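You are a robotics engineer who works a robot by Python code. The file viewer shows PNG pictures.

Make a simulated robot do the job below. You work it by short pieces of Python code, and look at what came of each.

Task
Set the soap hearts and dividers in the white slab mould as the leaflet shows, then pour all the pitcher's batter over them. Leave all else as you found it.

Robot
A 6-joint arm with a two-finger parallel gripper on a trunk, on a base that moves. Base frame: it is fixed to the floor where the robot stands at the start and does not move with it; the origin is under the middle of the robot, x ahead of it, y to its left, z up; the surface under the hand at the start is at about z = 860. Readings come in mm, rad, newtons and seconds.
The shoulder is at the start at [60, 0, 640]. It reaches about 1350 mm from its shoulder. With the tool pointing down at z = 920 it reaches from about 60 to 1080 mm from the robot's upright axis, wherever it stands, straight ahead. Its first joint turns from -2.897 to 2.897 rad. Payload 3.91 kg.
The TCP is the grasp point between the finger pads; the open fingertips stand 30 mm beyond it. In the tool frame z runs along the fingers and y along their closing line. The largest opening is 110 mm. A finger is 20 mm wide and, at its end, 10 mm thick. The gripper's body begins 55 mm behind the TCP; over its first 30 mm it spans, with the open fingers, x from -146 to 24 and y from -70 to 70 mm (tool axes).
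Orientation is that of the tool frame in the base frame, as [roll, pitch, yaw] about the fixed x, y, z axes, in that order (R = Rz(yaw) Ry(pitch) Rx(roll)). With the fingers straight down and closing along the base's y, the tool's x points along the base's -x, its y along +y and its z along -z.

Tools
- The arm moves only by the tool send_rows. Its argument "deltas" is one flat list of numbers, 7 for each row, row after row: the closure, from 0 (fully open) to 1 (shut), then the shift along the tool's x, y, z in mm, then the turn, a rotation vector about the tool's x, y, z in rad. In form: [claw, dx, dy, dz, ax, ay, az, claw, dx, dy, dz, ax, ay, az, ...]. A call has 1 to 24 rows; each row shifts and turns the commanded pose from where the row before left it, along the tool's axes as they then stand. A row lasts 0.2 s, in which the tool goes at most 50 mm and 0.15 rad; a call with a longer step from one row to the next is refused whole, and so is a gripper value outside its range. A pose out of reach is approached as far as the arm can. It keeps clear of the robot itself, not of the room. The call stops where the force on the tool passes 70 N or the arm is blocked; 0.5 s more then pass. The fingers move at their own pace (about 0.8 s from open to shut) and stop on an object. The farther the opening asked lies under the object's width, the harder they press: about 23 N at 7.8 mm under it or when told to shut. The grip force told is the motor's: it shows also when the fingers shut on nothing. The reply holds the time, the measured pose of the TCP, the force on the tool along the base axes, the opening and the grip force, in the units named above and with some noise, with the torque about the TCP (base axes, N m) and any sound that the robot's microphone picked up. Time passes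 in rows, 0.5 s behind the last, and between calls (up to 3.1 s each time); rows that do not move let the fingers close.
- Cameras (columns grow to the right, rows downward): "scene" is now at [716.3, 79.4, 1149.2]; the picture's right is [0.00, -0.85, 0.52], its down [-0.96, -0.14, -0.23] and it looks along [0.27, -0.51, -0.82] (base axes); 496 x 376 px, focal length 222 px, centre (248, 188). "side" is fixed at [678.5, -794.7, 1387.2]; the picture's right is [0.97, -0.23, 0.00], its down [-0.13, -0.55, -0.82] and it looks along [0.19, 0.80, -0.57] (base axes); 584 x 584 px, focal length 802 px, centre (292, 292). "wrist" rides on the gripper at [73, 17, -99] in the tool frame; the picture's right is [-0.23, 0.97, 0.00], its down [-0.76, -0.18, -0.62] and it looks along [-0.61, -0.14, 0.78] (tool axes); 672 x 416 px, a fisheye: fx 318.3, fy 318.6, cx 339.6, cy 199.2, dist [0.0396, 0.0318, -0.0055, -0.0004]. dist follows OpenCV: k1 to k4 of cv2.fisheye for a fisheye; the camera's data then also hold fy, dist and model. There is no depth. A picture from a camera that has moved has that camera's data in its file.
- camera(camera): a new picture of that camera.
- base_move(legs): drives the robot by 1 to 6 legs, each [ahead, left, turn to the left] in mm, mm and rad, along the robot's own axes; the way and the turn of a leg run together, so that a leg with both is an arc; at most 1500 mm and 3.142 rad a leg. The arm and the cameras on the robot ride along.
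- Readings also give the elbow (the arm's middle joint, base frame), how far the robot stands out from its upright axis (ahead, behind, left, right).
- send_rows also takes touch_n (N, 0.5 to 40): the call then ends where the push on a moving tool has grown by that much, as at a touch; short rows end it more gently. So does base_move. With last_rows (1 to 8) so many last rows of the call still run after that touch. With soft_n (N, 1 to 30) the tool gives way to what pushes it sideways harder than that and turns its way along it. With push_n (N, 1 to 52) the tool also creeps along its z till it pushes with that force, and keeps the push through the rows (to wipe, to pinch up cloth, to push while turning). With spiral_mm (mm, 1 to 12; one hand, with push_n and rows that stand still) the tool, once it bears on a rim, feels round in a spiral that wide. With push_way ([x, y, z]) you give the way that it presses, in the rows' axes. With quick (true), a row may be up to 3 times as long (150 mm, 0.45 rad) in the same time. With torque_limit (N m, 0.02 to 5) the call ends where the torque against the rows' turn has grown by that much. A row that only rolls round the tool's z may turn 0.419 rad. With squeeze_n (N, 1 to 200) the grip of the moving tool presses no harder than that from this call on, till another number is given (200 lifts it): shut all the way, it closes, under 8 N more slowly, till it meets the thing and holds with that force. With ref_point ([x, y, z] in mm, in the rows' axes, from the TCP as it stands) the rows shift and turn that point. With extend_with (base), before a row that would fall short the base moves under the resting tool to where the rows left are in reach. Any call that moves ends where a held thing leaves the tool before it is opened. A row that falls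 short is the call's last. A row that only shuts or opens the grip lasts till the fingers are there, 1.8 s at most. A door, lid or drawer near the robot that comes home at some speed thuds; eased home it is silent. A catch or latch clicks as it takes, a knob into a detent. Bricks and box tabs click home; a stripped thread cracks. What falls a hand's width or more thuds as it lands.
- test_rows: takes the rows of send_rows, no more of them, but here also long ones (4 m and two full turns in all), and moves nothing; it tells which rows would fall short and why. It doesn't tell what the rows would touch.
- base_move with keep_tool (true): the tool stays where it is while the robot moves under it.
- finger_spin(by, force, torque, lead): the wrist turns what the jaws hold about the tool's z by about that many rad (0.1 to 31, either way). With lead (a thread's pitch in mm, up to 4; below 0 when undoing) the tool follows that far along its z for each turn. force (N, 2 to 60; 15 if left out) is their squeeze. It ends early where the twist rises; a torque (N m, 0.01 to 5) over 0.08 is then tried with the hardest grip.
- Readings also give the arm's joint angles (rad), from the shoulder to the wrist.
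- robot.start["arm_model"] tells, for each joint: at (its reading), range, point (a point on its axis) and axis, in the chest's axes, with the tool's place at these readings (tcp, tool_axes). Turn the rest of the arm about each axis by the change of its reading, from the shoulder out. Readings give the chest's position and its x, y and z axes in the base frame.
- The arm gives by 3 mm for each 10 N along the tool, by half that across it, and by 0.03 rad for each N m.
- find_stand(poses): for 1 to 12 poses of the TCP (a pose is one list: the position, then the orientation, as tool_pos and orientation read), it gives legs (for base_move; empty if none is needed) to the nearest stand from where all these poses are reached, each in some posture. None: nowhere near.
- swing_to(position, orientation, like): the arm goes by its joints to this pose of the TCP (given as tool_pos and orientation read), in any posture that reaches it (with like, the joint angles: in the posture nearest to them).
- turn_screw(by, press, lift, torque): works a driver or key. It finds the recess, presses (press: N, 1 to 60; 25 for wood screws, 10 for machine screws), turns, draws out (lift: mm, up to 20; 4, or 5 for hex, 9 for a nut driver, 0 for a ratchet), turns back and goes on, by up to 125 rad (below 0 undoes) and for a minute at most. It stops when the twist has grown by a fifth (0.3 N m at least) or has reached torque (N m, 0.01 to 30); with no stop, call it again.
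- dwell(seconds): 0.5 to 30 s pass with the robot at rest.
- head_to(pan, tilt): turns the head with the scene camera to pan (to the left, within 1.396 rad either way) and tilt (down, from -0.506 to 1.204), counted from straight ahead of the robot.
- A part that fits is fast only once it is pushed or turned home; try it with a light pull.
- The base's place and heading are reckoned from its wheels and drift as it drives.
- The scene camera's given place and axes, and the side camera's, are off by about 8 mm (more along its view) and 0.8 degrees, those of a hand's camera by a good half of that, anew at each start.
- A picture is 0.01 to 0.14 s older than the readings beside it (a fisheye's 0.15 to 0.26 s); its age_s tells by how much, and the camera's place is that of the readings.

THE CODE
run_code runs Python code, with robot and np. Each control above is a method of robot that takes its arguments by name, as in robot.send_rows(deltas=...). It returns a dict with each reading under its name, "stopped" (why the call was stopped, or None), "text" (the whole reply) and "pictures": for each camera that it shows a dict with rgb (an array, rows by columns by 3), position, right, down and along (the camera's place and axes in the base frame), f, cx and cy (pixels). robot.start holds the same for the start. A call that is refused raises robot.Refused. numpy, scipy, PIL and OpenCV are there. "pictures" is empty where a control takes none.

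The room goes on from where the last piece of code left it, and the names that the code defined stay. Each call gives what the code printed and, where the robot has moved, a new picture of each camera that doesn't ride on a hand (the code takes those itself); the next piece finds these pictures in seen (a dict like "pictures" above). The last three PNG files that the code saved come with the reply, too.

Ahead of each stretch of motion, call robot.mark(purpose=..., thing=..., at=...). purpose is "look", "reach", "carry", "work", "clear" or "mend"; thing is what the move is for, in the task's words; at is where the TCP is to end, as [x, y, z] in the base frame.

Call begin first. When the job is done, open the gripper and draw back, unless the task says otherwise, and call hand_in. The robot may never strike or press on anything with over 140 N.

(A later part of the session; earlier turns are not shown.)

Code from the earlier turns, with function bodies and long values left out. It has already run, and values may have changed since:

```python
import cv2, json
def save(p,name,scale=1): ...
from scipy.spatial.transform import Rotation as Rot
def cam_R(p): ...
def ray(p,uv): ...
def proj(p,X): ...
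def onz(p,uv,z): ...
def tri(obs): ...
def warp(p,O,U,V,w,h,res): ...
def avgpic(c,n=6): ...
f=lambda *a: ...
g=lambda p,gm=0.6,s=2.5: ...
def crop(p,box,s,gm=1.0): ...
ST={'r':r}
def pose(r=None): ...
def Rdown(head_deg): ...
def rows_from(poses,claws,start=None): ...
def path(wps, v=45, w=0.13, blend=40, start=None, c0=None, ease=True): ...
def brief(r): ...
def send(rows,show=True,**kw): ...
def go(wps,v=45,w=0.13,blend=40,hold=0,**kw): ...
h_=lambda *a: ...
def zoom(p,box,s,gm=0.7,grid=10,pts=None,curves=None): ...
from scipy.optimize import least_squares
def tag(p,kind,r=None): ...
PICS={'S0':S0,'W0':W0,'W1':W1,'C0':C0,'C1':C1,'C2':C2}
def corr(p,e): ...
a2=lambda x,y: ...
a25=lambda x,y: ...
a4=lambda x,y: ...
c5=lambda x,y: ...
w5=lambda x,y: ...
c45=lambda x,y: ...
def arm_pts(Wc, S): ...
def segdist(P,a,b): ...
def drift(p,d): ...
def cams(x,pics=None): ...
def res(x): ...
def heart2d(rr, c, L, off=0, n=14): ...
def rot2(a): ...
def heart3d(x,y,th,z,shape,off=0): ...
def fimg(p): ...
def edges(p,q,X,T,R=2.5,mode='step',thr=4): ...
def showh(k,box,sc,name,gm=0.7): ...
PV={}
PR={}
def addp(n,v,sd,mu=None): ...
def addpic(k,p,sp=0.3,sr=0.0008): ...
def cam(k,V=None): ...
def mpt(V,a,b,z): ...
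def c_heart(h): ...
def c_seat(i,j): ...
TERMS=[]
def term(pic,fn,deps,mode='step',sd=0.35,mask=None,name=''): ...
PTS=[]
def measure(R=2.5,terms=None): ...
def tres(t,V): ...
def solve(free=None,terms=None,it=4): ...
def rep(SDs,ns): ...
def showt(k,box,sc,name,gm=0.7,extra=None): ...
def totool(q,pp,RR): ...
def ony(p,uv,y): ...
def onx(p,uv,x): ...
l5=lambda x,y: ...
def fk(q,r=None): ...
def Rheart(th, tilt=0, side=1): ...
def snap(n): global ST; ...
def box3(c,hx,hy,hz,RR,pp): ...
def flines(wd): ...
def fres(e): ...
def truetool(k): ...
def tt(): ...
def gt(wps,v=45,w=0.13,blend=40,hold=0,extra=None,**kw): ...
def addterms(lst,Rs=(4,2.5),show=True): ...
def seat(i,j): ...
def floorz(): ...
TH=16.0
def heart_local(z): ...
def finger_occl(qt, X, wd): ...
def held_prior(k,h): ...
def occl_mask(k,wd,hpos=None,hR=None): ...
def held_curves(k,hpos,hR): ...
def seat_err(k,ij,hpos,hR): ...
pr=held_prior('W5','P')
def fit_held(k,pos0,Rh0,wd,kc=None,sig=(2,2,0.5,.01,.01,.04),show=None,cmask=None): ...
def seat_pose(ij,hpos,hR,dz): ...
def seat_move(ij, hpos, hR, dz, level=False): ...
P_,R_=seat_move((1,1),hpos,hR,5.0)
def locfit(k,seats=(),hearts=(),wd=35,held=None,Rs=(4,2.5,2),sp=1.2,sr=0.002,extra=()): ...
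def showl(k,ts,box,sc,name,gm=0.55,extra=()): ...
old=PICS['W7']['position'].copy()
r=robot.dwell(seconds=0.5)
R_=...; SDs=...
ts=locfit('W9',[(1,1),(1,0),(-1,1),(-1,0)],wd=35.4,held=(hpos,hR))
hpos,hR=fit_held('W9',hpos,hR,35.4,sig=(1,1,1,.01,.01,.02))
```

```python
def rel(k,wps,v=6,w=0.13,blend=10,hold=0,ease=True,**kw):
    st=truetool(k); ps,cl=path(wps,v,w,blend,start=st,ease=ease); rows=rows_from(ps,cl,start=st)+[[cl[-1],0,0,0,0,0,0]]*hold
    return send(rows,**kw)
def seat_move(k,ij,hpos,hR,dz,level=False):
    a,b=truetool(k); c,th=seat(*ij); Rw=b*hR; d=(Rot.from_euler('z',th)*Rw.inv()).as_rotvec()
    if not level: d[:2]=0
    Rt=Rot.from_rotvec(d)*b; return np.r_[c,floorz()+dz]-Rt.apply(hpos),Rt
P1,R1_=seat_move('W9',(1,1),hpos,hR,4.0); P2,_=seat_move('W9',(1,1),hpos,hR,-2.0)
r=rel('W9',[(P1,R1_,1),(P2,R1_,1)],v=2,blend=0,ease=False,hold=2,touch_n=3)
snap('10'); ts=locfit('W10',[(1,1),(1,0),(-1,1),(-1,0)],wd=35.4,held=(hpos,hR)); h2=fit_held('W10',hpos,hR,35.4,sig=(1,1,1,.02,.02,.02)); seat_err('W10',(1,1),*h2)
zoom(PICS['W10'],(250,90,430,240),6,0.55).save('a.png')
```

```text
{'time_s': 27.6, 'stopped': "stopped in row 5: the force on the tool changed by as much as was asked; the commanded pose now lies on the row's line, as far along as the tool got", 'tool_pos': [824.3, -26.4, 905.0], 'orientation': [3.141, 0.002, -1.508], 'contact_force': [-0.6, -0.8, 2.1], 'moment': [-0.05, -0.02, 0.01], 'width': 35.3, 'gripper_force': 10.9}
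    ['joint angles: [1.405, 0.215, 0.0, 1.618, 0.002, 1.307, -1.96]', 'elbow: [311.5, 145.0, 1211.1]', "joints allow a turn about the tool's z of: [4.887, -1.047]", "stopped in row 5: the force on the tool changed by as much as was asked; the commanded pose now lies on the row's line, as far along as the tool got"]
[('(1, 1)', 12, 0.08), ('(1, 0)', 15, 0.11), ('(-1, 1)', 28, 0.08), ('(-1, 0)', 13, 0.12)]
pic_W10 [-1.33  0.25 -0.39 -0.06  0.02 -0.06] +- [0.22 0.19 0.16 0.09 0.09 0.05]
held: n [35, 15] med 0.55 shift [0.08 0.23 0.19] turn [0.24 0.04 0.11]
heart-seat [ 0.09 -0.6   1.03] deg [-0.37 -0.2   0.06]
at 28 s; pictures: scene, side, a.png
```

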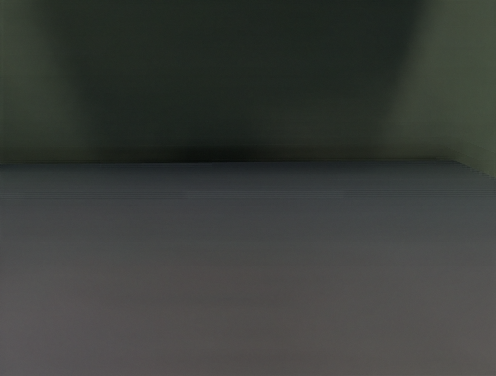

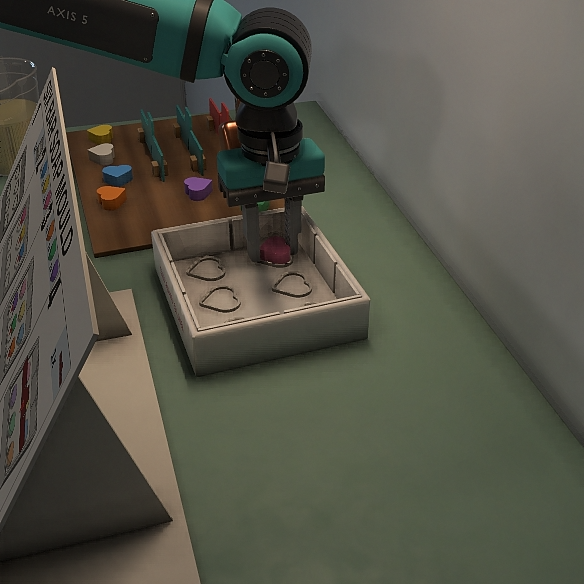

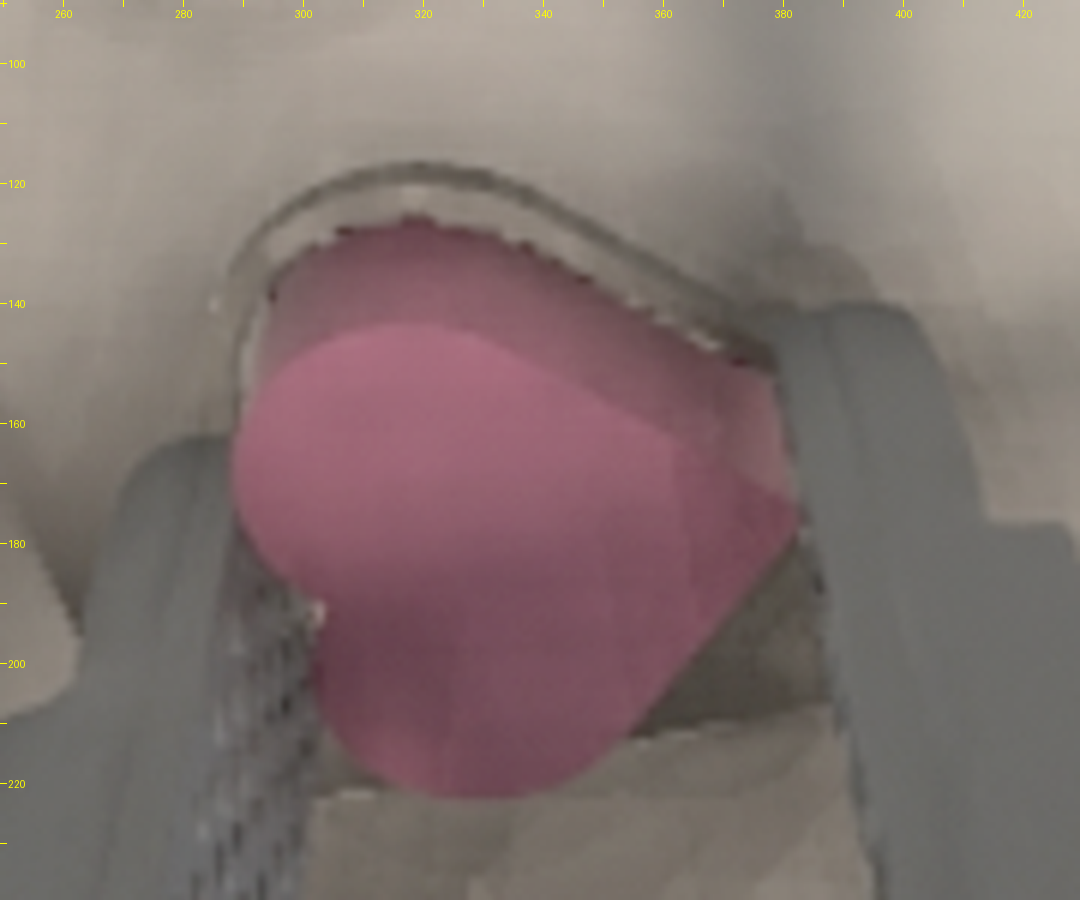

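```python
print('spout',tri([(cam('C3'),a25(671,843)),(cam('W2'),a2(272,279)),(cam('C1'),a25(755,771))]))
def circ(c,rad,z,a0=0,a1=360,n=48):
    an=np.radians(np.linspace(a0,a1,n)); return np.c_[c[0]+rad*np.cos(an),c[1]+rad*np.sin(an),np.full(n,z)],np.c_[-np.sin(an),np.cos(an),0*an]
rimobs={'C3':[a25(*x) for x in [(309,700),(325,620),(360,565),(440,512),(530,491),(610,510),(655,560),(672,620),(325,775),(380,845),(450,872)]],
 'W2':[a2(*x) for x in [(563,385),(545,440),(490,468),(530,305),(450,268),(345,400)]],
 'C1':[a25(*x) for x in [(490,620),(530,553),(590,575),(540,755),(625,803)]]}
def rimres(x):
    return np.concatenate([np.linalg.norm(onz(cam(k),v,x[2])[:,:2]-x[:2],axis=1)-x[3] for k,v in rimobs.items()])
so=least_squares(rimres,[525,330,1005,53],loss='soft_l1'); print('rim',so.x,rimres(so.x).round(1)); PC=so.x[:2]
liq={'C3':[a25(*x) for x in [(577,605),(545,530),(480,503),(400,535),(330,660),(370,730),(440,752),(530,705)]],'W2':[a2(*x) for x in [(470,222),(530,250),(388,290),(500,384),(420,350)]],'C2':[c45(*x) for x in [(318,260),(212,225),(255,118),(280,350)]]}
def lres(x): return np.concatenate([np.linalg.norm(onz(cam(k),v,x[2])[:,:2]-x[:2],axis=1)-x[3] for k,v in liq.items()])
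sl_=least_squares(lres,[525,330,940,45],loss='soft_l1'); print('liquid',sl_.x,lres(sl_.x).round(1))
for k,v in (('W2',[a2(*x) for x in [(470,182),(510,174),(555,192),(579,240)]]),('C1',f((722,495),(775,512),(803,555),(806,590))),('C2',[c45(*x) for x in [(440,160),(472,220),(470,290),(440,340)]])):
    print('base r',k,np.linalg.norm(onz(cam(k),v,864)[:,:2]-PC,axis=1))
zoom(PICS['C3'],(95,155,290,360),5,0.6).save('a.png'); zoom(PICS['W2'],(125,75,330,245),5,0.6).save('b.png')
q=cam('S6'); pp,RR=truetool('W6'); Wc=pp+RR.apply([0,0,-205]); Sh=np.array(ST['r']['chest position']); El,F0=arm_pts(Wc,Sh); u_=(F0-Wc)/np.linalg.norm(F0-Wc)
nn=np.cross(u_,q['position']-Wc); nn/=np.linalg.norm(nn)
cur=[proj(q,np.linspace(Wc,F0,5)+nn*d) for d in (0,45,-45)]+[proj(q,[Wc,pp+RR.apply([0,0,30])])]
zoom(PICS['S6'],(0,0,350,260),3.5,0.5,curves=cur).save('c.png')
```

```text
spout (array([ 528.44,  251.87, 1000.77]), [0.6, 0.8, 0.3])
rim [ 525.34  335.09 1000.4    52.66] [-0.7  0.7  1.  -0.9 -0.7  1.4  1.5  0.8 -2.  -1.7 -0.2 -0.2  0.1  0.1
  3.2  1.1 -1.5 -0.9  0.1 -1.2  1.3 -0.1]
liquid [525.72 334.33 942.13  45.74] [ 0.1  0.3 -0.2 -3.8 -0.3 -0.1  0.5 -2.   0.6 -1.1 -0.6  1.  -3.8  1.
  1.1  0.9  0.6]
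base r W2 [43.49 43.14 43.38 42.07]
base r C1 [42.75 44.55 43.82 43.15]
base r C2 [45.1  44.99 42.84 42.13]
at 28 s; pictures: a.png, b.png, c.png
```

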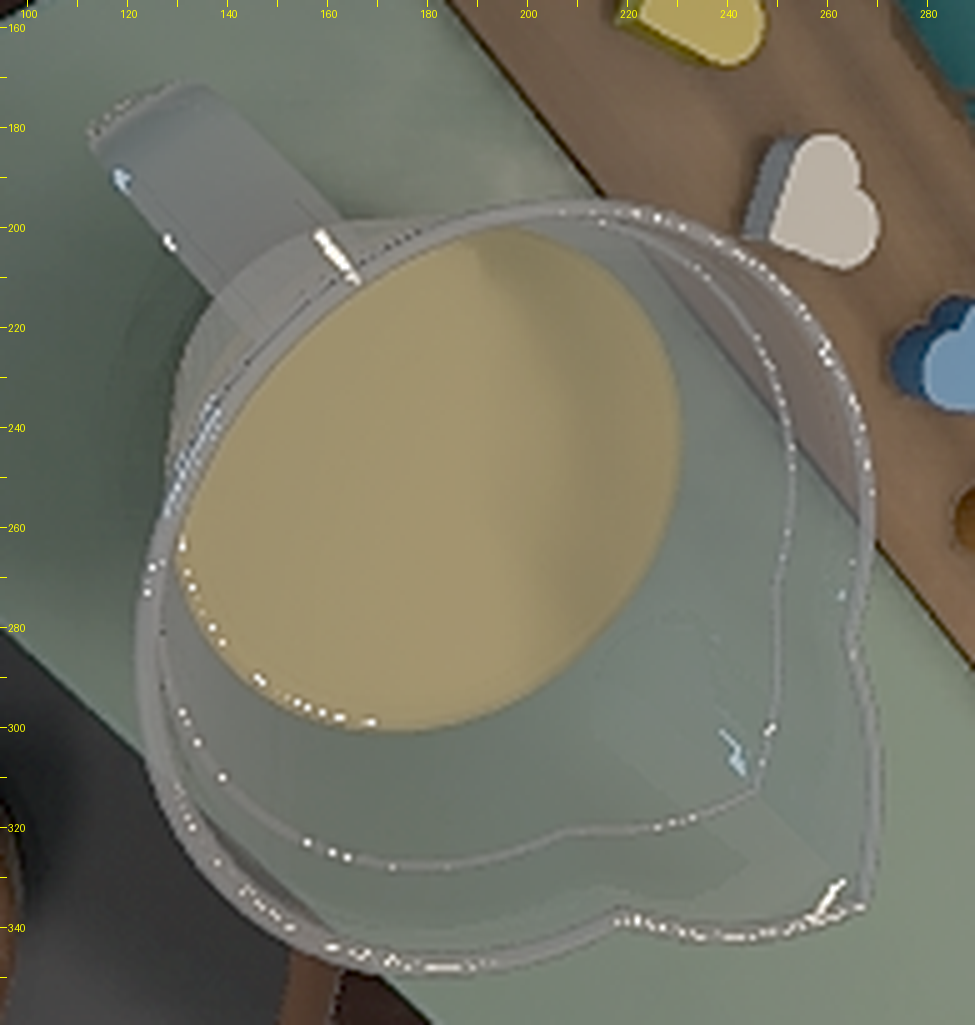

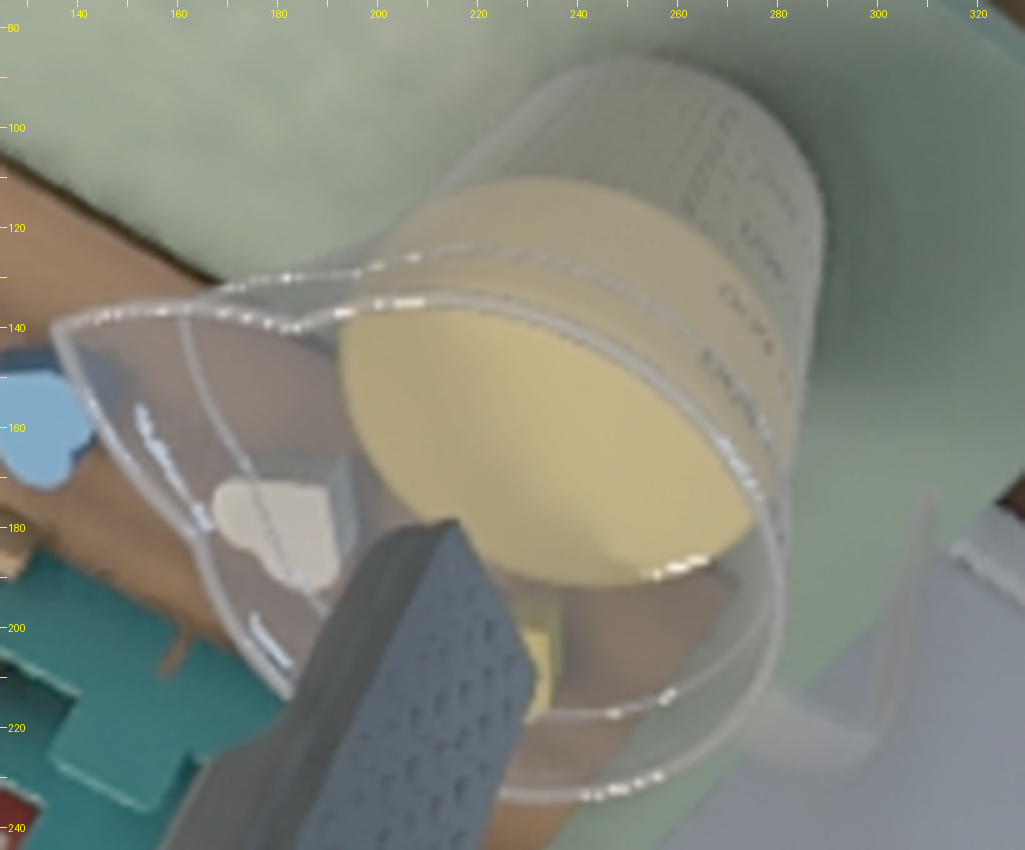

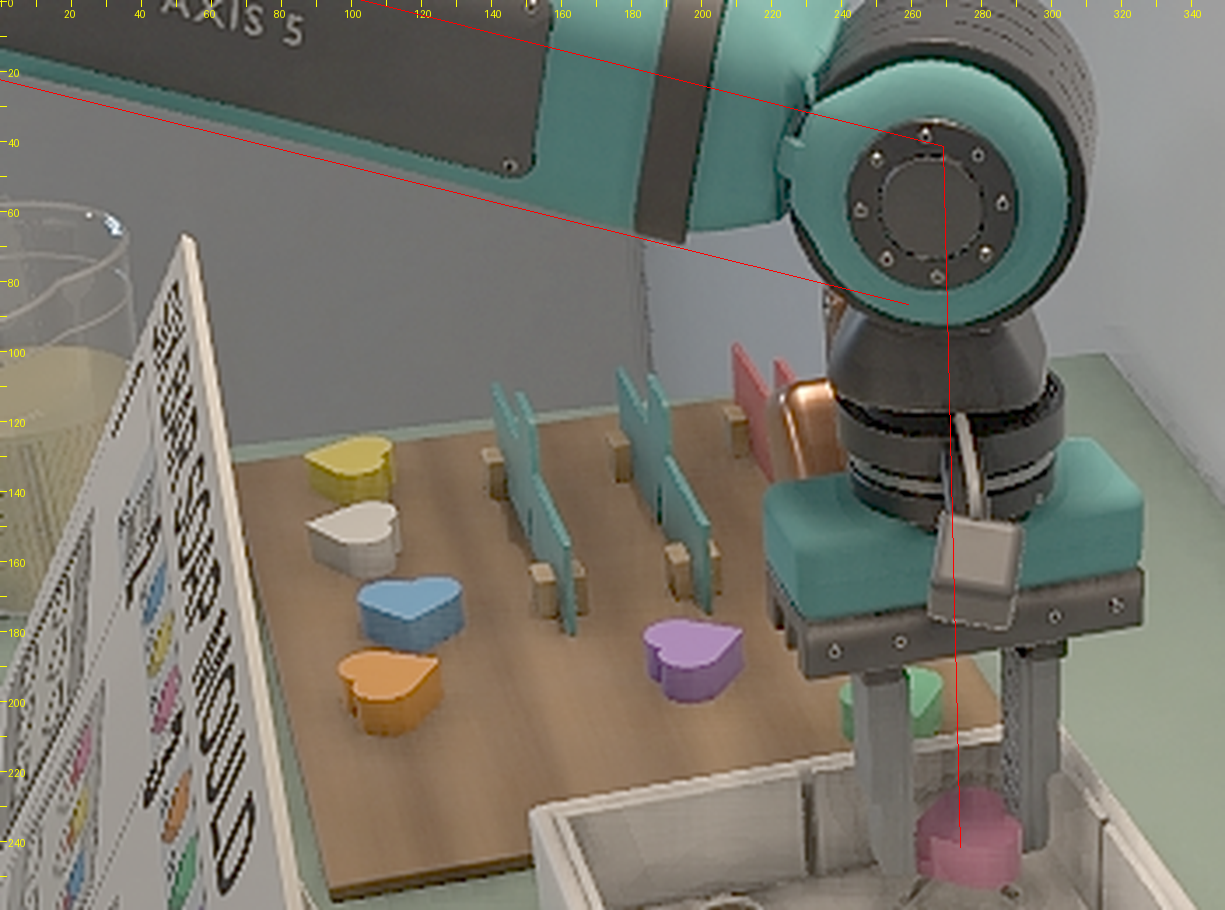

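```python
from scipy.spatial import cKDTree
PC=np.array([525.4,334.8]); SPAZ=np.arctan2(251.9-PC[1],528.4-PC[0])
def pitcher_local(step=5):
    # origin: centre of the base, +x to the spout
    o=[]
    for z in np.arange(0,141,step):
        rr=43.5+(54-43.5)*z/140; an=np.linspace(-np.pi,np.pi,64,endpoint=False); sp=30*np.clip((z-85)/55,0,1)*np.clip(1-np.abs(an)/0.55,0,1)
        o.append(np.c_[(rr+sp)*np.cos(an),(rr+sp)*np.sin(an),np.full(64,z)])
    for y in (-9,0,9):
        o.append(np.array([[-x,y,z] for x in np.arange(50,100,5) for z in (122,132)])); o.append(np.array([[-x,y,z] for x in (88,100) for z in np.arange(25,130,5)]))
    return np.concatenate(o)
PITL=pitcher_local()
def quad(a,b,c,st=8):
    a,b,c=map(lambda v:np.array(v,float),(a,b,c)); n1=int(np.linalg.norm(b-a)/st)+2; n2=int(np.linalg.norm(c-a)/st)+2
    u,v=np.meshgrid(np.linspace(0,1,n1),np.linspace(0,1,n2)); return a+u.reshape(-1,1)*(b-a)+v.reshape(-1,1)*(c-a)
def trig(a,b,c,st=8):
    a,b,c=map(lambda v:np.array(v,float),(a,b,c)); u,v=np.meshgrid(np.linspace(0,1,30),np.linspace(0,1,30)); k=(u+v<=1.001).ravel(); return (a+u.reshape(-1,1)*(b-a)+v.reshape(-1,1)*(c-a))[k]
lTL=PV['ptlTL'];lBL=PV['ptlBL']; lTR=onz(cam('S0'),[a2(188,668)],lTL[2])[0]; print(lTL,lBL,lTR)
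print('support tips',tri([(cam('S0'),a2(263,669)),(cam('C0'),a2(511,592))]),tri([(cam('S0'),a2(344,1041)),(cam('C0'),a2(733,546))]))
ENV={}
ENV['leaflet']=np.r_[quad(lTL,lTR,lBL),quad(lTL+[5,0,-2],lTR+[5,0,-2],lBL+[5,0,-2])]
for y_,x_ in ((-135,660),(-365,672)):
    t_=(y_-lTL[1])/(lTR[1]-lTL[1]); top=lTL+(lTR-lTL)*t_; bot=lBL+(lTR-lTL)*t_
    ENV['leaflet']=np.r_[ENV['leaflet'],trig(bot,bot+(top-bot)*0.85,(x_,y_,863))]
ENV['pitcher']=Rot.from_euler('z',SPAZ).apply(PITL)+[PC[0],PC[1],860.5]
RIM=914.5
ENV['mould']=np.concatenate([quad(mpt(PV,*a,862),mpt(PV,*b,862),mpt(PV,*a,RIM),4) for A_,B_ in ((92,104),(82,93)) for a,b in [((A_,B_),(A_,-B_)),((A_,B_),(-A_,B_)),((-A_,-B_),(A_,-B_)),((-A_,-B_),(-A_,B_))]])
def divpts(L_,R_):
    c=(L_+R_)/2; u=(L_-R_)/np.linalg.norm(L_-R_); return np.r_[quad(L_,R_,L_-[0,0,40],4),quad(c+u*17,c-u*17,c+u*17+[0,0,24],4)]
for n,(a,b) in dict(t1=('ptt1L','ptt1R'),t2=('ptt2L','ptt2R'),red=('ptrL','ptrR')).items(): ENV[n]=divpts(PV[a],PV[b])
def heartpts(x,y,th,zb): return np.concatenate([heart3d(x,y,th,zb+z,PV['shape'])[0] for z in (8,16)]+[[[x,y,zb+16]]])
for h in 'YWBOGV': ENV['h'+h]=heartpts(*PV['h'+h],869)
ENV['hP']=heartpts(*seat(1,1)[0],seat(1,1)[1],floorz())
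ENV['wall']=quad((1010,600,860),(1050,-600,860),(1010,600,1500),20)
ENV['table']=quad((440,448,860),(445,-560,860),(1020,448,860),15)
def sdbox(Pp,lo,hi):
    lo=np.array(lo,float);hi=np.array(hi,float); d=np.abs(Pp-(lo+hi)/2)-(hi-lo)/2; return np.linalg.norm(np.maximum(d,0),axis=1)+np.minimum(d.max(1),0)
HEAD=[0,0.45]
def hand_dist(Pw,p,R,wd=45,Sh=None):
    Pt=R.inv().apply(Pw-p); A=Pt*[1,1,1]; A[:,1]=np.abs(A[:,1]); d={}
    d['finger']=np.minimum(sdbox(A,(-10,wd/2,0),(10,wd/2+10,30)),sdbox(A,(-10,wd/2,-55),(10,wd/2+15,0)))
    d['body']=np.minimum(np.minimum(sdbox(A,(-26,-1,-108),(26,max(60,wd/2+16),-52)),sdbox(A,(-48,-1,-102),(-20,18,-60))),segdist(Pt,np.array([0,0,-125.]),np.array([0,0,-165.]))-37)
    d['wcam']=np.minimum(sdbox(Pt,(62,2,-132),(97,32,-97)),sdbox(Pt,(30,8,-142),(80,26,-112)))
    Hh=Rot.from_euler('x',-HEAD[0])*Rot.from_euler('y',HEAD[1]); Ph=Hh.inv().apply(Pt-[-112,2,-133])
    d['head']=np.minimum(sdbox(Ph,(-27,-30,25),(27,30,105)),segdist(Pt,np.array([-30,0,-135.]),np.array([-112,0,-135.]))-22)
    Wc=p+R.apply([0,0,-205]); Sh=np.array(ST['r']['chest position']) if Sh is None else Sh; El,F0=arm_pts(Wc,Sh)
    d['wrist']=np.linalg.norm(Pw-Wc,axis=1)-58; d['forearm']=segdist(Pw,F0,Wc)-46; d['upper']=segdist(Pw,Sh,El)-70
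    return d
def clear(p,R,wd=45,skip=(),Sh=None,n=4):
    o=[]
    for nm,Pw in ENV.items():
        if nm in skip: continue
        for part,dd in hand_dist(Pw,p,R,wd,Sh).items():
            if nm=='table' and part=='finger': continue
            o.append((round(float(dd.min())),nm,part))
    return sorted(o)[:n]
def ik(p,R,q0=None):
    q0=np.array(ST['r']['joint angles'] if q0 is None else q0,float); ii=[0,1,3,4,5,6]
    def f_(x):
        q=q0.copy(); q[ii]=x; T=fk(q); return np.r_[(T[:3,3]-p)/200,(Rot.from_matrix(T[:3,:3])*R.inv()).as_rotvec()]
    so=least_squares(f_,q0[ii],method='lm'); q=q0.copy(); q[ii]=so.x; return q
def grasp_pose(c,th,zb,tilt,side=1,low=6.0):
    R=Rheart(th,tilt,side); t=np.radians(tilt); back=-R.apply([0,0,1.]); back[2]=0; back=back/np.linalg.norm(back) if tilt else back*0
    # the low corner of the fingertip stands `low` over the heart's underside, a little toward the wrist
    s_=10*np.cos(t)*max(0,1-(tilt/42)**1.5)+ (1.5 if tilt>20 else 0)
    corner=np.r_[c,zb+low]+back*s_
    return corner-R.apply([10,0,30.]) if tilt else np.r_[c,zb+low+30],R
SEAT=dict(P=(1,1),Y=(1,0),B=(1,-1),V=(-1,1),G=(-1,0),O=(-1,-1))
for h in 'YBVGO':
    for tilt in dict(Y=(10,15,20),B=(25,30,35),V=(0,10,15),G=(20,25,30),O=(35,38,41,44))[h]:
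        a=grasp_pose(PV['h'+h][:2],PV['h'+h][2],869,tilt,1,5); b=grasp_pose(*seat(*SEAT[h]),floorz(),tilt,1,5)
        print(h,tilt,'pick',clear(*a,50,skip=['h'+h],n=3),'place',clear(*b,43,skip=['h'+h],n=3))
```

```text
[ 615.39  -39.61 1126.82] [465.59 -44.   866.55] [ 628.59 -458.68 1126.82]
support tips (array([ 649.39, -120.86,  863.98]), [0.1, 0.1]) (array([ 657.74, -372.9 ,  863.84]), [0.2, 0.2])
Y 10 pick [(22, 'pitcher', 'body'), (25, 't1', 'finger'), (28, 'pitcher', 'head')] place [(4, 'mould', 'finger'), (25, 'leaflet', 'forearm'), (34, 'hP', 'finger')]
Y 15 pick [(25, 't1', 'finger'), (27, 'pitcher', 'body'), (28, 'pitcher', 'head')] place [(4, 'mould', 'finger'), (34, 'hP', 'finger'), (35, 'leaflet', 'forearm')]
Y 20 pick [(25, 't1', 'finger'), (28, 'pitcher', 'head'), (32, 'pitcher', 'body')] place [(4, 'mould', 'finger'), (33, 'hP', 'finger'), (34, 'mould', 'body')]
B 25 pick [(-5, 'pitcher', 'wcam'), (7, 'hO', 'finger'), (21, 'hW', 'finger')] place [(4, 'mould', 'finger'), (18, 'leaflet', 'forearm'), (30, 'mould', 'body')]
B 30 pick [(-2, 'pitcher', 'wcam'), (7, 'hO', 'finger'), (20, 'pitcher', 'body')] place [(4, 'mould', 'finger'), (26, 'leaflet', 'forearm'), (26, 'mould', 'body')]
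B 35 pick [(1, 'pitcher', 'wcam'), (7, 'hO', 'finger'), (11, 'pitcher', 'body')] place [(4, 'mould', 'finger'), (19, 'mould', 'wcam'), (21, 'mould', 'body')]
V 0 pick [(20, 't2', 'head'), (23, 't1', 'head'), (36, 't2', 'finger')] place [(4, 'mould', 'finger'), (8, 'leaflet', 'forearm'), (23, 'mould', 'head')]
V 10 pick [(35, 't2', 'finger'), (36, 't2', 'head'), (39, 't1', 'head')] place [(4, 'mould', 'finger'), (35, 'hP', 'finger'), (36, 'leaflet', 'forearm')]
V 15 pick [(35, 't2', 'finger'), (41, 't1', 'finger'), (42, 'red', 'finger')] place [(4, 'mould', 'finger'), (35, 'hP', 'finger'), (38, 'mould', 'body')]
G 20 pick [(35, 'mould', 'body'), (39, 'hV', 'finger'), (39, 'mould', 'finger')] place [(4, 'mould', 'finger'), (16, 'leaflet', 'forearm'), (34, 'mould', 'body')]
G 25 pick [(31, 'mould', 'body'), (37, 'hV', 'finger'), (38, 'mould', 'finger')] place [(4, 'mould', 'finger'), (30, 'leaflet', 'forearm'), (30, 'mould', 'body')]
G 30 pick [(27, 'mould', 'body'), (36, 'hV', 'finger'), (38, 'mould', 'finger')] place [(4, 'mould', 'finger'), (26, 'mould', 'body'), (43, 'leaflet', 'forearm')]
O 35 pick [(22, 'mould', 'wcam'), (25, 'hB', 'finger'), (47, 't1', 'finger')] place [(4, 'mould', 'finger'), (8, 'leaflet', 'forearm'), (19, 'mould', 'wcam')]
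O 38 pick [(16, 'mould', 'wcam'), (25, 'hB', 'finger'), (46, 'leaflet', 'forearm')] place [(4, 'mould', 'finger'), (11, 'mould', 'wcam'), (16, 'leaflet', 'forearm')]
O 41 pick [(9, 'mould', 'wcam'), (24, 'hB', 'finger'), (40, 'leaflet', 'forearm')] place [(4, 'mould', 'finger'), (5, 'mould', 'wcam'), (14, 'mould', 'body')]
O 44 pick [(2, 'mould', 'wcam'), (25, 'hB', 'finger'), (34, 'leaflet', 'forearm')] place [(-2, 'mould', 'wcam'), (4, 'mould', 'finger'), (11, 'mould', 'body')]
at 28 s; pictures: none, as the robot has not moved
```

```python
def grasp2(c,th,zb,tilt,dl=0,low=5.0,shift=0):
    p,R=grasp_pose(c,th+np.radians(dl),zb,tilt,1,low); back=-R.apply([0,0,1.]); back[2]=0; return p+back/np.linalg.norm(back)*shift,R
for tilt in (24,27,30):
    for dl in (8,12,15):
        a=grasp2(PV['hB'][:2],PV['hB'][2],869,tilt,dl); b=grasp2(*seat(1,-1),floorz(),tilt,dl)
        print(tilt,dl,'pick',[clear(a[0]+[0,0,z],a[1],47,skip=['hB'],n=2) for z in (0,25,50)],'place',clear(*b,43,skip=['hB'],n=2))
```

```text
24 8 pick [[(7, 'pitcher', 'wcam'), (8, 'hO', 'finger')], [(4, 'pitcher', 'wcam'), (18, 'hO', 'finger')], [(7, 'pitcher', 'wcam'), (40, 'pitcher', 'body')]] place [(5, 'mould', 'finger'), (11, 'leaflet', 'forearm')]
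24 12 pick [[(9, 'hO', 'finger'), (14, 'pitcher', 'wcam')], [(14, 'pitcher', 'wcam'), (18, 'hO', 'finger')], [(15, 'pitcher', 'wcam'), (40, 'pitcher', 'body')]] place [(5, 'mould', 'finger'), (8, 'leaflet', 'forearm')]
24 15 pick [[(9, 'hO', 'finger'), (21, 'pitcher', 'wcam')], [(19, 'hO', 'finger'), (21, 'pitcher', 'wcam')], [(22, 'pitcher', 'wcam'), (40, 'pitcher', 'body')]] place [(5, 'leaflet', 'forearm'), (6, 'mould', 'finger')]
27 8 pick [[(8, 'hO', 'finger'), (9, 'pitcher', 'wcam')], [(4, 'pitcher', 'wcam'), (18, 'hO', 'finger')], [(4, 'pitcher', 'wcam'), (36, 'pitcher', 'body')]] place [(5, 'mould', 'finger'), (15, 'leaflet', 'forearm')]
27 12 pick [[(9, 'hO', 'finger'), (16, 'pitcher', 'wcam')], [(14, 'pitcher', 'wcam'), (19, 'hO', 'finger')], [(14, 'pitcher', 'wcam'), (37, 'pitcher', 'body')]] place [(6, 'mould', 'finger'), (12, 'leaflet', 'forearm')]
27 15 pick [[(9, 'hO', 'finger'), (22, 'pitcher', 'wcam')], [(19, 'hO', 'finger'), (21, 'pitcher', 'wcam')], [(21, 'pitcher', 'wcam'), (38, 'pitcher', 'body')]] place [(6, 'mould', 'finger'), (9, 'leaflet', 'forearm')]
30 8 pick [[(8, 'hO', 'finger'), (11, 'pitcher', 'wcam')], [(4, 'pitcher', 'wcam'), (18, 'hO', 'finger')], [(4, 'pitcher', 'wcam'), (32, 'pitcher', 'body')]] place [(5, 'mould', 'finger'), (20, 'leaflet', 'forearm')]
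30 12 pick [[(9, 'hO', 'finger'), (18, 'pitcher', 'wcam')], [(14, 'pitcher', 'wcam'), (19, 'hO', 'finger')], [(14, 'pitcher', 'wcam'), (33, 'pitcher', 'body')]] place [(6, 'mould', 'finger'), (16, 'leaflet', 'forearm')]
30 15 pick [[(9, 'hO', 'finger'), (23, 'pitcher', 'body')], [(20, 'hO', 'finger'), (21, 'pitcher', 'wcam')], [(21, 'pitcher', 'wcam'), (33, 'pitcher', 'body')]] place [(6, 'mould', 'finger'), (13, 'leaflet', 'forearm')]
at 28 s; pictures: none, as the robot has not moved
```

```python
def check(ps,cl,skip=(),Sh=None,held=None):
    worst={}; q=None; qs=[]
    for (p,R),c in zip(ps,cl):
        wd=110*(1-c) if c<0.99 else (held or 36)
        for d,nm,part in clear(p,R,wd,skip,Sh,n=8):
            if d<worst.get((nm,part),(1e9,))[0]: worst[(nm,part)]=(d,len(qs))
        q=ik(p,R,q); qs.append(q)
    qs=np.array(qs); print('rows',len(ps),'clear',sorted((d,i)+k for k,(d,i) in worst.items())[:6]); print('   q min',qs.min(0),'max',qs.max(0),'step',np.abs(np.diff(qs,axis=0)).max(0) if len(qs)>1 else '')
    return min(d for d,i in worst.values())
def plan(wps,st,v=45,w=0.13,blend=30,skip=(),c0=None,held=None):
    ps,cl=path(wps,v,w,blend,start=st,c0=c0); m=check(ps,cl,skip,held=held); return ps,cl,m
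def run(ps,cl,st,hold=2,**kw):
    r=send(rows_from(ps,cl,start=st)+[[cl[-1],0,0,0,0,0,0]]*hold,**kw); a,b=tt(); print('   true',a,'err',a-ps[-1][0],np.degrees((b*ps[-1][1].inv()).as_rotvec())); return r
st=tt(); a,b=st
GB=grasp2(PV['hB'][:2],PV['hB'][2],869,30,11)
ps,cl,m=plan([(a+[0,0,65],b,0.6),(GB[0]+[25,-25,85],GB[1],0.56),(GB[0]+[0,0,28],GB[1],0.56)],st,blend=22,skip=['hP','hB'],c0=0.6)
if m>=3:
    robot.mark(purpose='clear',thing='pink soap heart',at=list(a+[0,0,65]))
    send([[0.6,0,0,0,0,0,0]])
    robot.mark(purpose='reach',thing='blue soap heart',at=list(GB[0]))
    r=run(ps,cl,st)
    snap('11'); save(PICS['W11'],'a.png',2); zoom(PICS['S11'],(0,0,400,330),3).save('b.png')
```

```text
rows 17 clear [(10, 0, 'mould', 'finger'), (11, 16, 'pitcher', 'wcam'), (21, 16, 'hO', 'finger'), (24, 16, 'pitcher', 'body'), (29, 16, 'hW', 'finger'), (46, 0, 'leaflet', 'forearm')]
   q min [ 1.05 -0.31  0.    1.53  0.    0.77 -1.96] max [ 1.41  0.21  0.    2.16  0.22  1.41 -0.11] step [0.05 0.04 0.   0.08 0.05 0.06 0.18]
{'time_s': 28.1, 'stopped': None, 'tool_pos': [825.9, -25.8, 904.2], 'orientation': [3.14, 0.002, -1.508], 'contact_force': [0.0, 0.0, -0.3], 'moment': [0.06, -0.02, 0.01], 'width': 44.2, 'gripper_force': 0.0}
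    ['mean force: [-0.55, -0.43, 0.65]', 'joint angles: [1.403, 0.215, 0.0, 1.618, 0.0, 1.307, -1.958]', 'elbow: [308.9, 145.8, 1207.7]', "joints allow a turn about the tool's z of: [4.887, -1.047]"]
{'time_s': 32.8, 'stopped': None, 'tool_pos': [654.8, 221.9, 929.9], 'orientation': [-3.138, 0.523, -3.021], 'contact_force': [0.1, 0.2, 0.7], 'moment': [-0.01, 0.01, 0.02], 'width': 47.2, 'gripper_force': 0.1}
    ['mean force: [-0.09, -0.07, 0.01]', 'joint angles: [1.061, -0.304, 0.0, 2.162, 0.068, 0.761, -0.138]', 'elbow: [14.6, 198.9, 1218.3]', "joints allow a turn about the tool's z of: [3.142, -2.793]"]
   true [649.47 221.15 933.16] err [-4.13  0.08  0.18] [-0.31 -0.01  0.14]
at 33 s; pictures: scene, side, a.png, b.png
```

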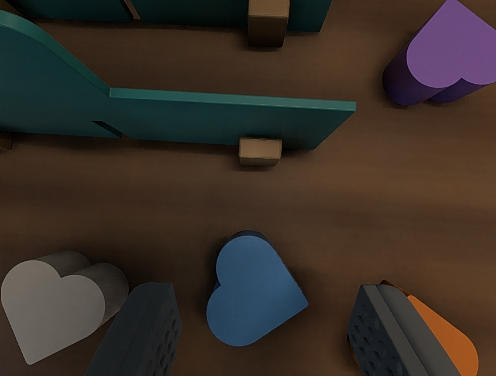

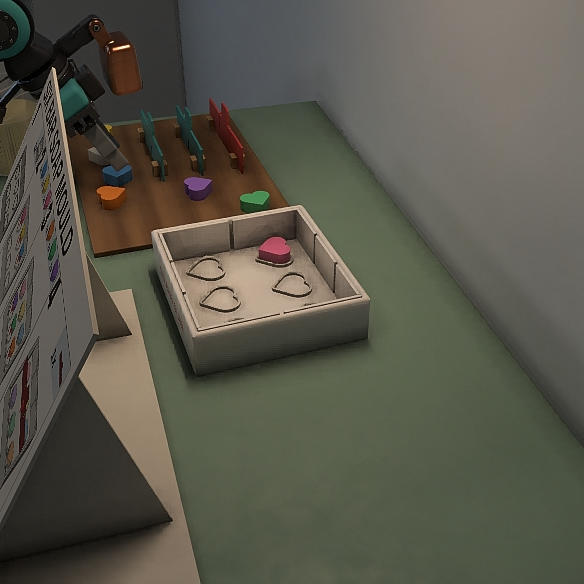

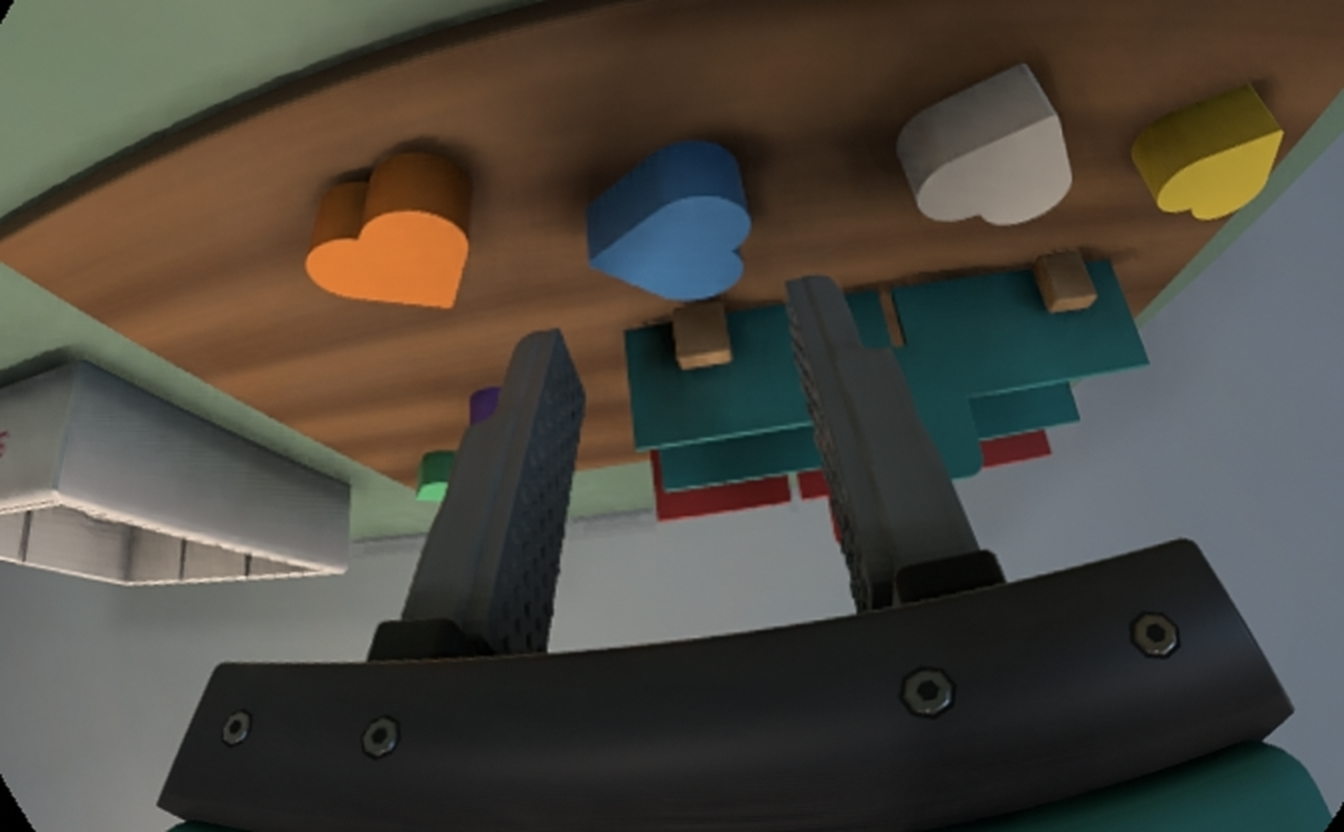

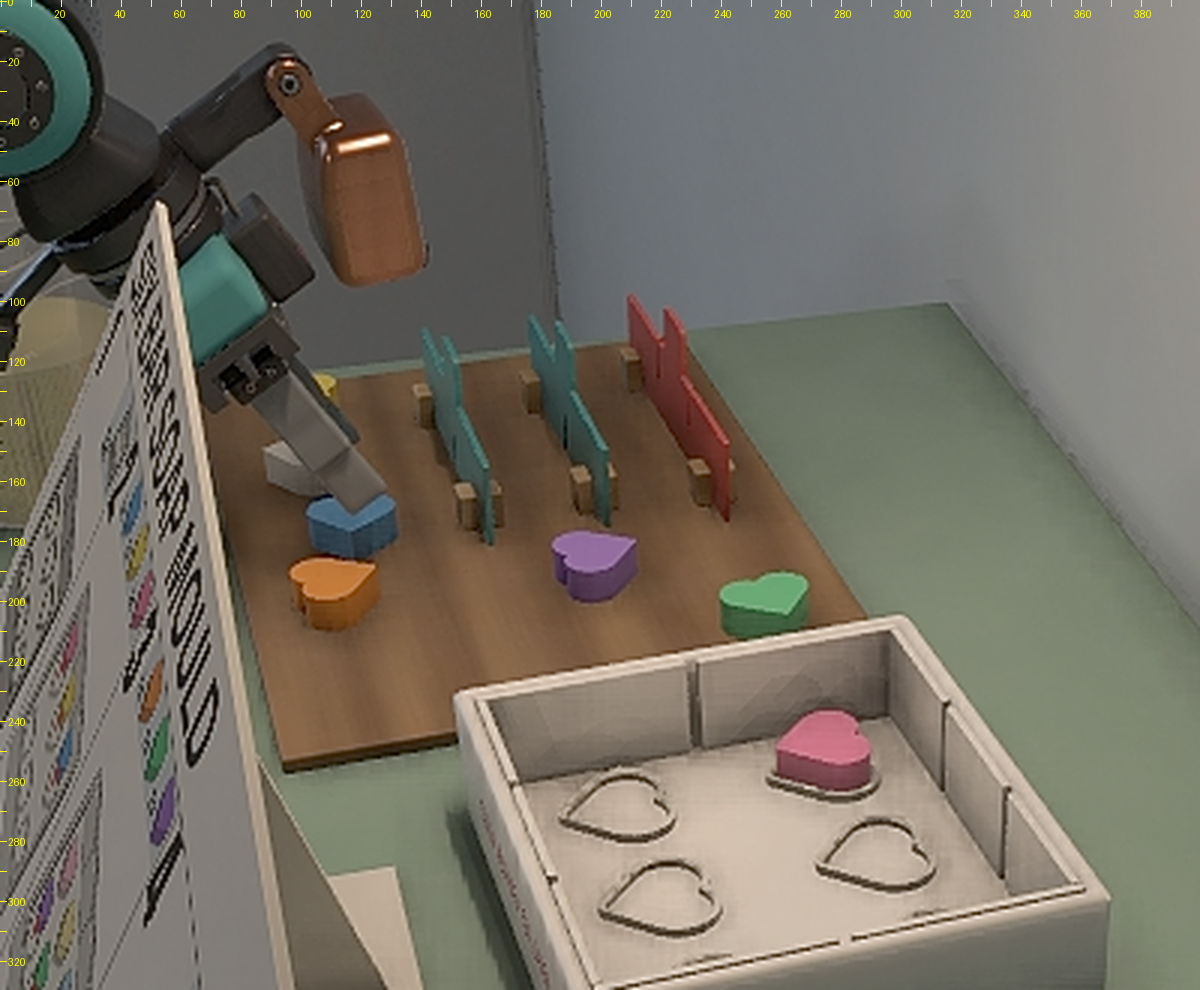

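```python
def sethand(n,keys,sp=0.8,sr=0.0015):
    addp('hand_'+n,np.zeros(6),[sp]*3+[sr]*3); piv=PICS[keys[0]]['position'].copy()
    for k in keys:
        PICS[k]['hand']=('hand_'+n,piv)
        if k not in('W4','W5','W1'): PV['pic_'+k]=np.zeros(6); PR['pic_'+k]=(np.zeros(6),np.array([.1]*3+[.0005]*3))
def cam(k,V=None):
    V=V or PV; p=PICS[k]; q=corr(p,V['cam_'+p['kind']]+V['pic_'+k]); q['f']=p['f']*V['f_'+p['kind']][0]
    if 'fy' in p: q['fy']=p['fy']*V['f_'+p['kind']][0]
    if 'hand' in p:
        e=V[p['hand'][0]]; R=Rot.from_rotvec(e[3:]).as_matrix(); piv=p['hand'][1]; q['position']=R@(q['position']-piv)+piv+e[:3]
        for a in ('right','down','along'): q[a]=R@q[a]
    if p['ep']==0: q=drift(q,V['drift0'])
    return q
def solve(free=None,terms=None,it=4):
    terms=TERMS+PTS if terms is None else terms
    def deps(t):
        p=PICS[t['pic']]; return t['deps']+['cam_'+p['kind'],'f_'+p['kind'],'pic_'+t['pic']]+(['drift0'] if p['ep']==0 else [])+([p['hand'][0]] if 'hand' in p else [])
    used=set(d for t in terms for d in deps(t))
    free=[n for n in PV if (free is None or n in free) and n in used]; idx={};N=0
    for n in free: idx[n]=np.arange(N,N+len(PV[n])); N+=len(PV[n])
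    for _ in range(it):
        A=np.zeros((N,N));b=np.zeros(N)
        for n in free:
            mu,sd=PR[n]; A[idx[n],idx[n]]+=1/sd**2; b[idx[n]]+=(PV[n]-mu)/sd**2
        for t in terms:
            dp=[d for d in dict.fromkeys(deps(t)) if d in idx]
            if not dp: continue
            r0=tres(t,PV)
            if len(r0)==0: continue
            J=[];I=[]
            for d in dp:
                for a in range(len(PV[d])):
                    V=dict(PV); V[d]=PV[d].copy(); e=min(PR[d][1][a]*1e-2,1e-3); V[d][a]+=e; J.append((tres(t,V)-r0)/e); I.append(idx[d][a])
            J=np.array(J).T; wt=1/(1+(r0/1.5)**2)
            if 'uv' not in t: wt=wt*min(1,12/len(r0))
            A[np.ix_(I,I)]+=J.T@(J*wt[:,None]); b[I]+=J.T@(wt*r0)
        dx=-np.linalg.solve(A,b)
        for n in free: PV[n]=PV[n]+dx[idx[n]]
    sd=np.sqrt(np.diag(np.linalg.inv(A))); return {n:sd[idx[n]] for n in free}
def rep(SDs,ns):
    for n in ns:
        k=np.ones(len(PV[n]))
        if n.startswith(('cam','pic','hand')): k[3:]=57.3
        elif len(k)==3 and (n[0] in 'hd' or n=='mould'): k[2]=57.3
        print(n,PV[n]*k,'+-',SDs[n]*k if n in SDs else '')
for n,keys in {'0':['W0','C0','C1'],'1':['W1','C2'],'2':['W2','C3'],'4':['W4','C4'],'5':['W5','C5'],'6':['W6','C6'],'9':['W9','C9'],'11':['W11','C11']}.items(): sethand(n,keys)
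_snap=snap
def snap(n):
    _snap(n); sethand(n,['W'+n,'C'+n])
def mkterms(k,what,wd=None,held=None):
    mk=occl_mask(k,wd,*(held or (None,None))) if wd else None; ts=[]
    for wv in what:
        if isinstance(wv,str): ts.append(dict(pic=k,fn=c_heart(wv),deps=['h'+wv,'hz','shape'],mode='step',sd=0.35,mask=mk,name='h'+wv))
        else: ts.append(dict(pic=k,fn=c_seat(*wv),deps=['mould','pitch','seat','shape'],mode='dark',sd=0.5,mask=mk,name='seat%d%d'%wv))
    return ts
def occl_mask(k,wd,hpos=None,hR=None):
    def mk(m,X):
        a,b=truetool('W'+k[1:]); Xt=b.inv().apply(X-a); qt=totool(cam(k),a,b); ok=~finger_occl(qt,Xt,wd)
        if hpos is not None:
            hull=np.r_[[proj(qt,hR.apply(heart_local(z)[0])+hpos) for z in (0,TH)]].reshape(-1,2); hull=cv2.convexHull(hull.astype(np.float32))
            ok&=np.array([cv2.pointPolygonTest(hull,(float(u),float(v)),True)<-4 for u,v in proj(qt,Xt)])
        return ok
    return mk
def stats(ts): print([(t['pic'],t['name'],int(t['ok'].sum()),round(float(np.median(np.abs(tres(t,PV))))*t['sd'],2) if t['ok'].any() else None) for t in ts])
def localfit(n,ts,Rs=(6,4,2.5),more=()):
    for R_ in Rs: measure(R_,ts); S=solve(free=['hand_'+n,'pic_W'+n,'pic_C'+n]+list(more),terms=ts,it=3)
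    stats(ts); rep(S,['hand_'+n]+list(more))
def globalfit(ts,show=('cam_wrist','cam_scene','shape','hz','mould','pitch','seat')):
    TERMS.extend(ts); S=solve(it=2); measure(2.5,ts); S=solve(it=2); stats(ts); rep(S,show); return S
ts=mkterms('W11','OBWY',47.2)+mkterms('C11','BWV',47.2)
localfit('11',ts)
S=globalfit(ts); rep(S,[n for n in PV if n.startswith('hand') and n in S]); rep(S,['hB'])
showl('C11',[t for t in ts if t['pic']=='C11'],(0,0,496,376),2.5,'a.png'); showl('W11',[t for t in ts if t['pic']=='W11'],(130,10,660,200),2.5,'b.png')
def check_placed(k,h,ij):
    c,th=seat(*ij); addp('chk',[c[0],c[1],th,floorz()+TH],[1e-3,1e-3,1e-3,5])
    t=[dict(pic=k,fn=lambda V,q:heart3d(*V['chk'],V['shape']),deps=['chk'],mode='step',sd=.35,mask=None,name=h)]
    for R_ in (3,2): measure(R_,t); solve(free=['chk'],terms=t,it=2)
    print(h,'top over expected',round(PV['chk'][3]-floorz()-TH,2),'res',np.sqrt(np.mean(tres(t[0],PV)**2)).round(2)*.35)
check_placed('S11','P',(1,1))
```

```text
[('W11', 'hO', 41, 1.01), ('W11', 'hB', 44, 0.26), ('W11', 'hW', 44, 0.43), ('W11', 'hY', 44, 0.64), ('C11', 'hB', 44, 0.16), ('C11', 'hW', 40, 0.15), ('C11', 'hV', 32, 0.13)]
hand_11 [ 0.35  0.29 -0.33 -0.02  0.04  0.04] +- [0.12 0.14 0.16 0.04 0.05 0.03]
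[('W11', 'hO', 44, 0.12), ('W11', 'hB', 44, 0.1), ('W11', 'hW', 44, 0.09), ('W11', 'hY', 44, 0.07), ('C11', 'hB', 44, 0.09), ('C11', 'hW', 40, 0.05), ('C11', 'hV', 31, 0.09)]
cam_wrist [-1.21 -6.42 10.43  0.32  0.38  0.08] +- [0.45 0.48 0.52 0.07 0.05 0.05]
cam_scene [-2.42 -0.96 17.62 -0.93 -0.76 -0.12] +- [0.42 0.54 0.43 0.06 0.06 0.04]
shape [11.71  8.26 24.86] +- [0.04 0.04 0.09]
hz [884.49] +- [0.63]
mould [788.3  -93.33   4.31] +- [2.91 0.72 0.08]
pitch [41.44 62.89] +- [0.14 0.22]
seat [ -0.31 872.97   1.08   3.67] +- [2.87 0.68 0.12 0.12]
hand_0 [-0.06  0.03 -0.61  0.01  0.   -0.02] +- [0.7  0.73 0.47 0.06 0.07 0.08]
hand_1 [ 0.13 -0.18 -0.22 -0.04 -0.    0.01] +- [0.71 0.74 0.72 0.07 0.07 0.07]
hand_2 [-0.07  0.4   0.68 -0.01  0.02  0.04] +- [0.64 0.66 0.61 0.07 0.06 0.06]
hand_4 [ 0.25 -0.49 -0.44 -0.02 -0.02  0.03] +- [0.62 0.6  0.48 0.07 0.07 0.07]
hand_5 [ 0.12  0.14  0.12  0.   -0.01  0.01] +- [0.75 0.75 0.75 0.08 0.08 0.08]
hand_6 [-0.72 -0.1   0.85  0.02  0.04 -0.03] +- [0.68 0.62 0.5  0.08 0.08 0.07]
hand_11 [ 0.64  0.09 -0.67  0.03 -0.    0.03] +- [0.5  0.49 0.45 0.05 0.06 0.06]
hB [664.38 222.   -94.74] +- [0.55 0.55 0.27]
P top over expected -0.23 res 0.16799999999999998
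at 33 s; pictures: a.png, b.png
```

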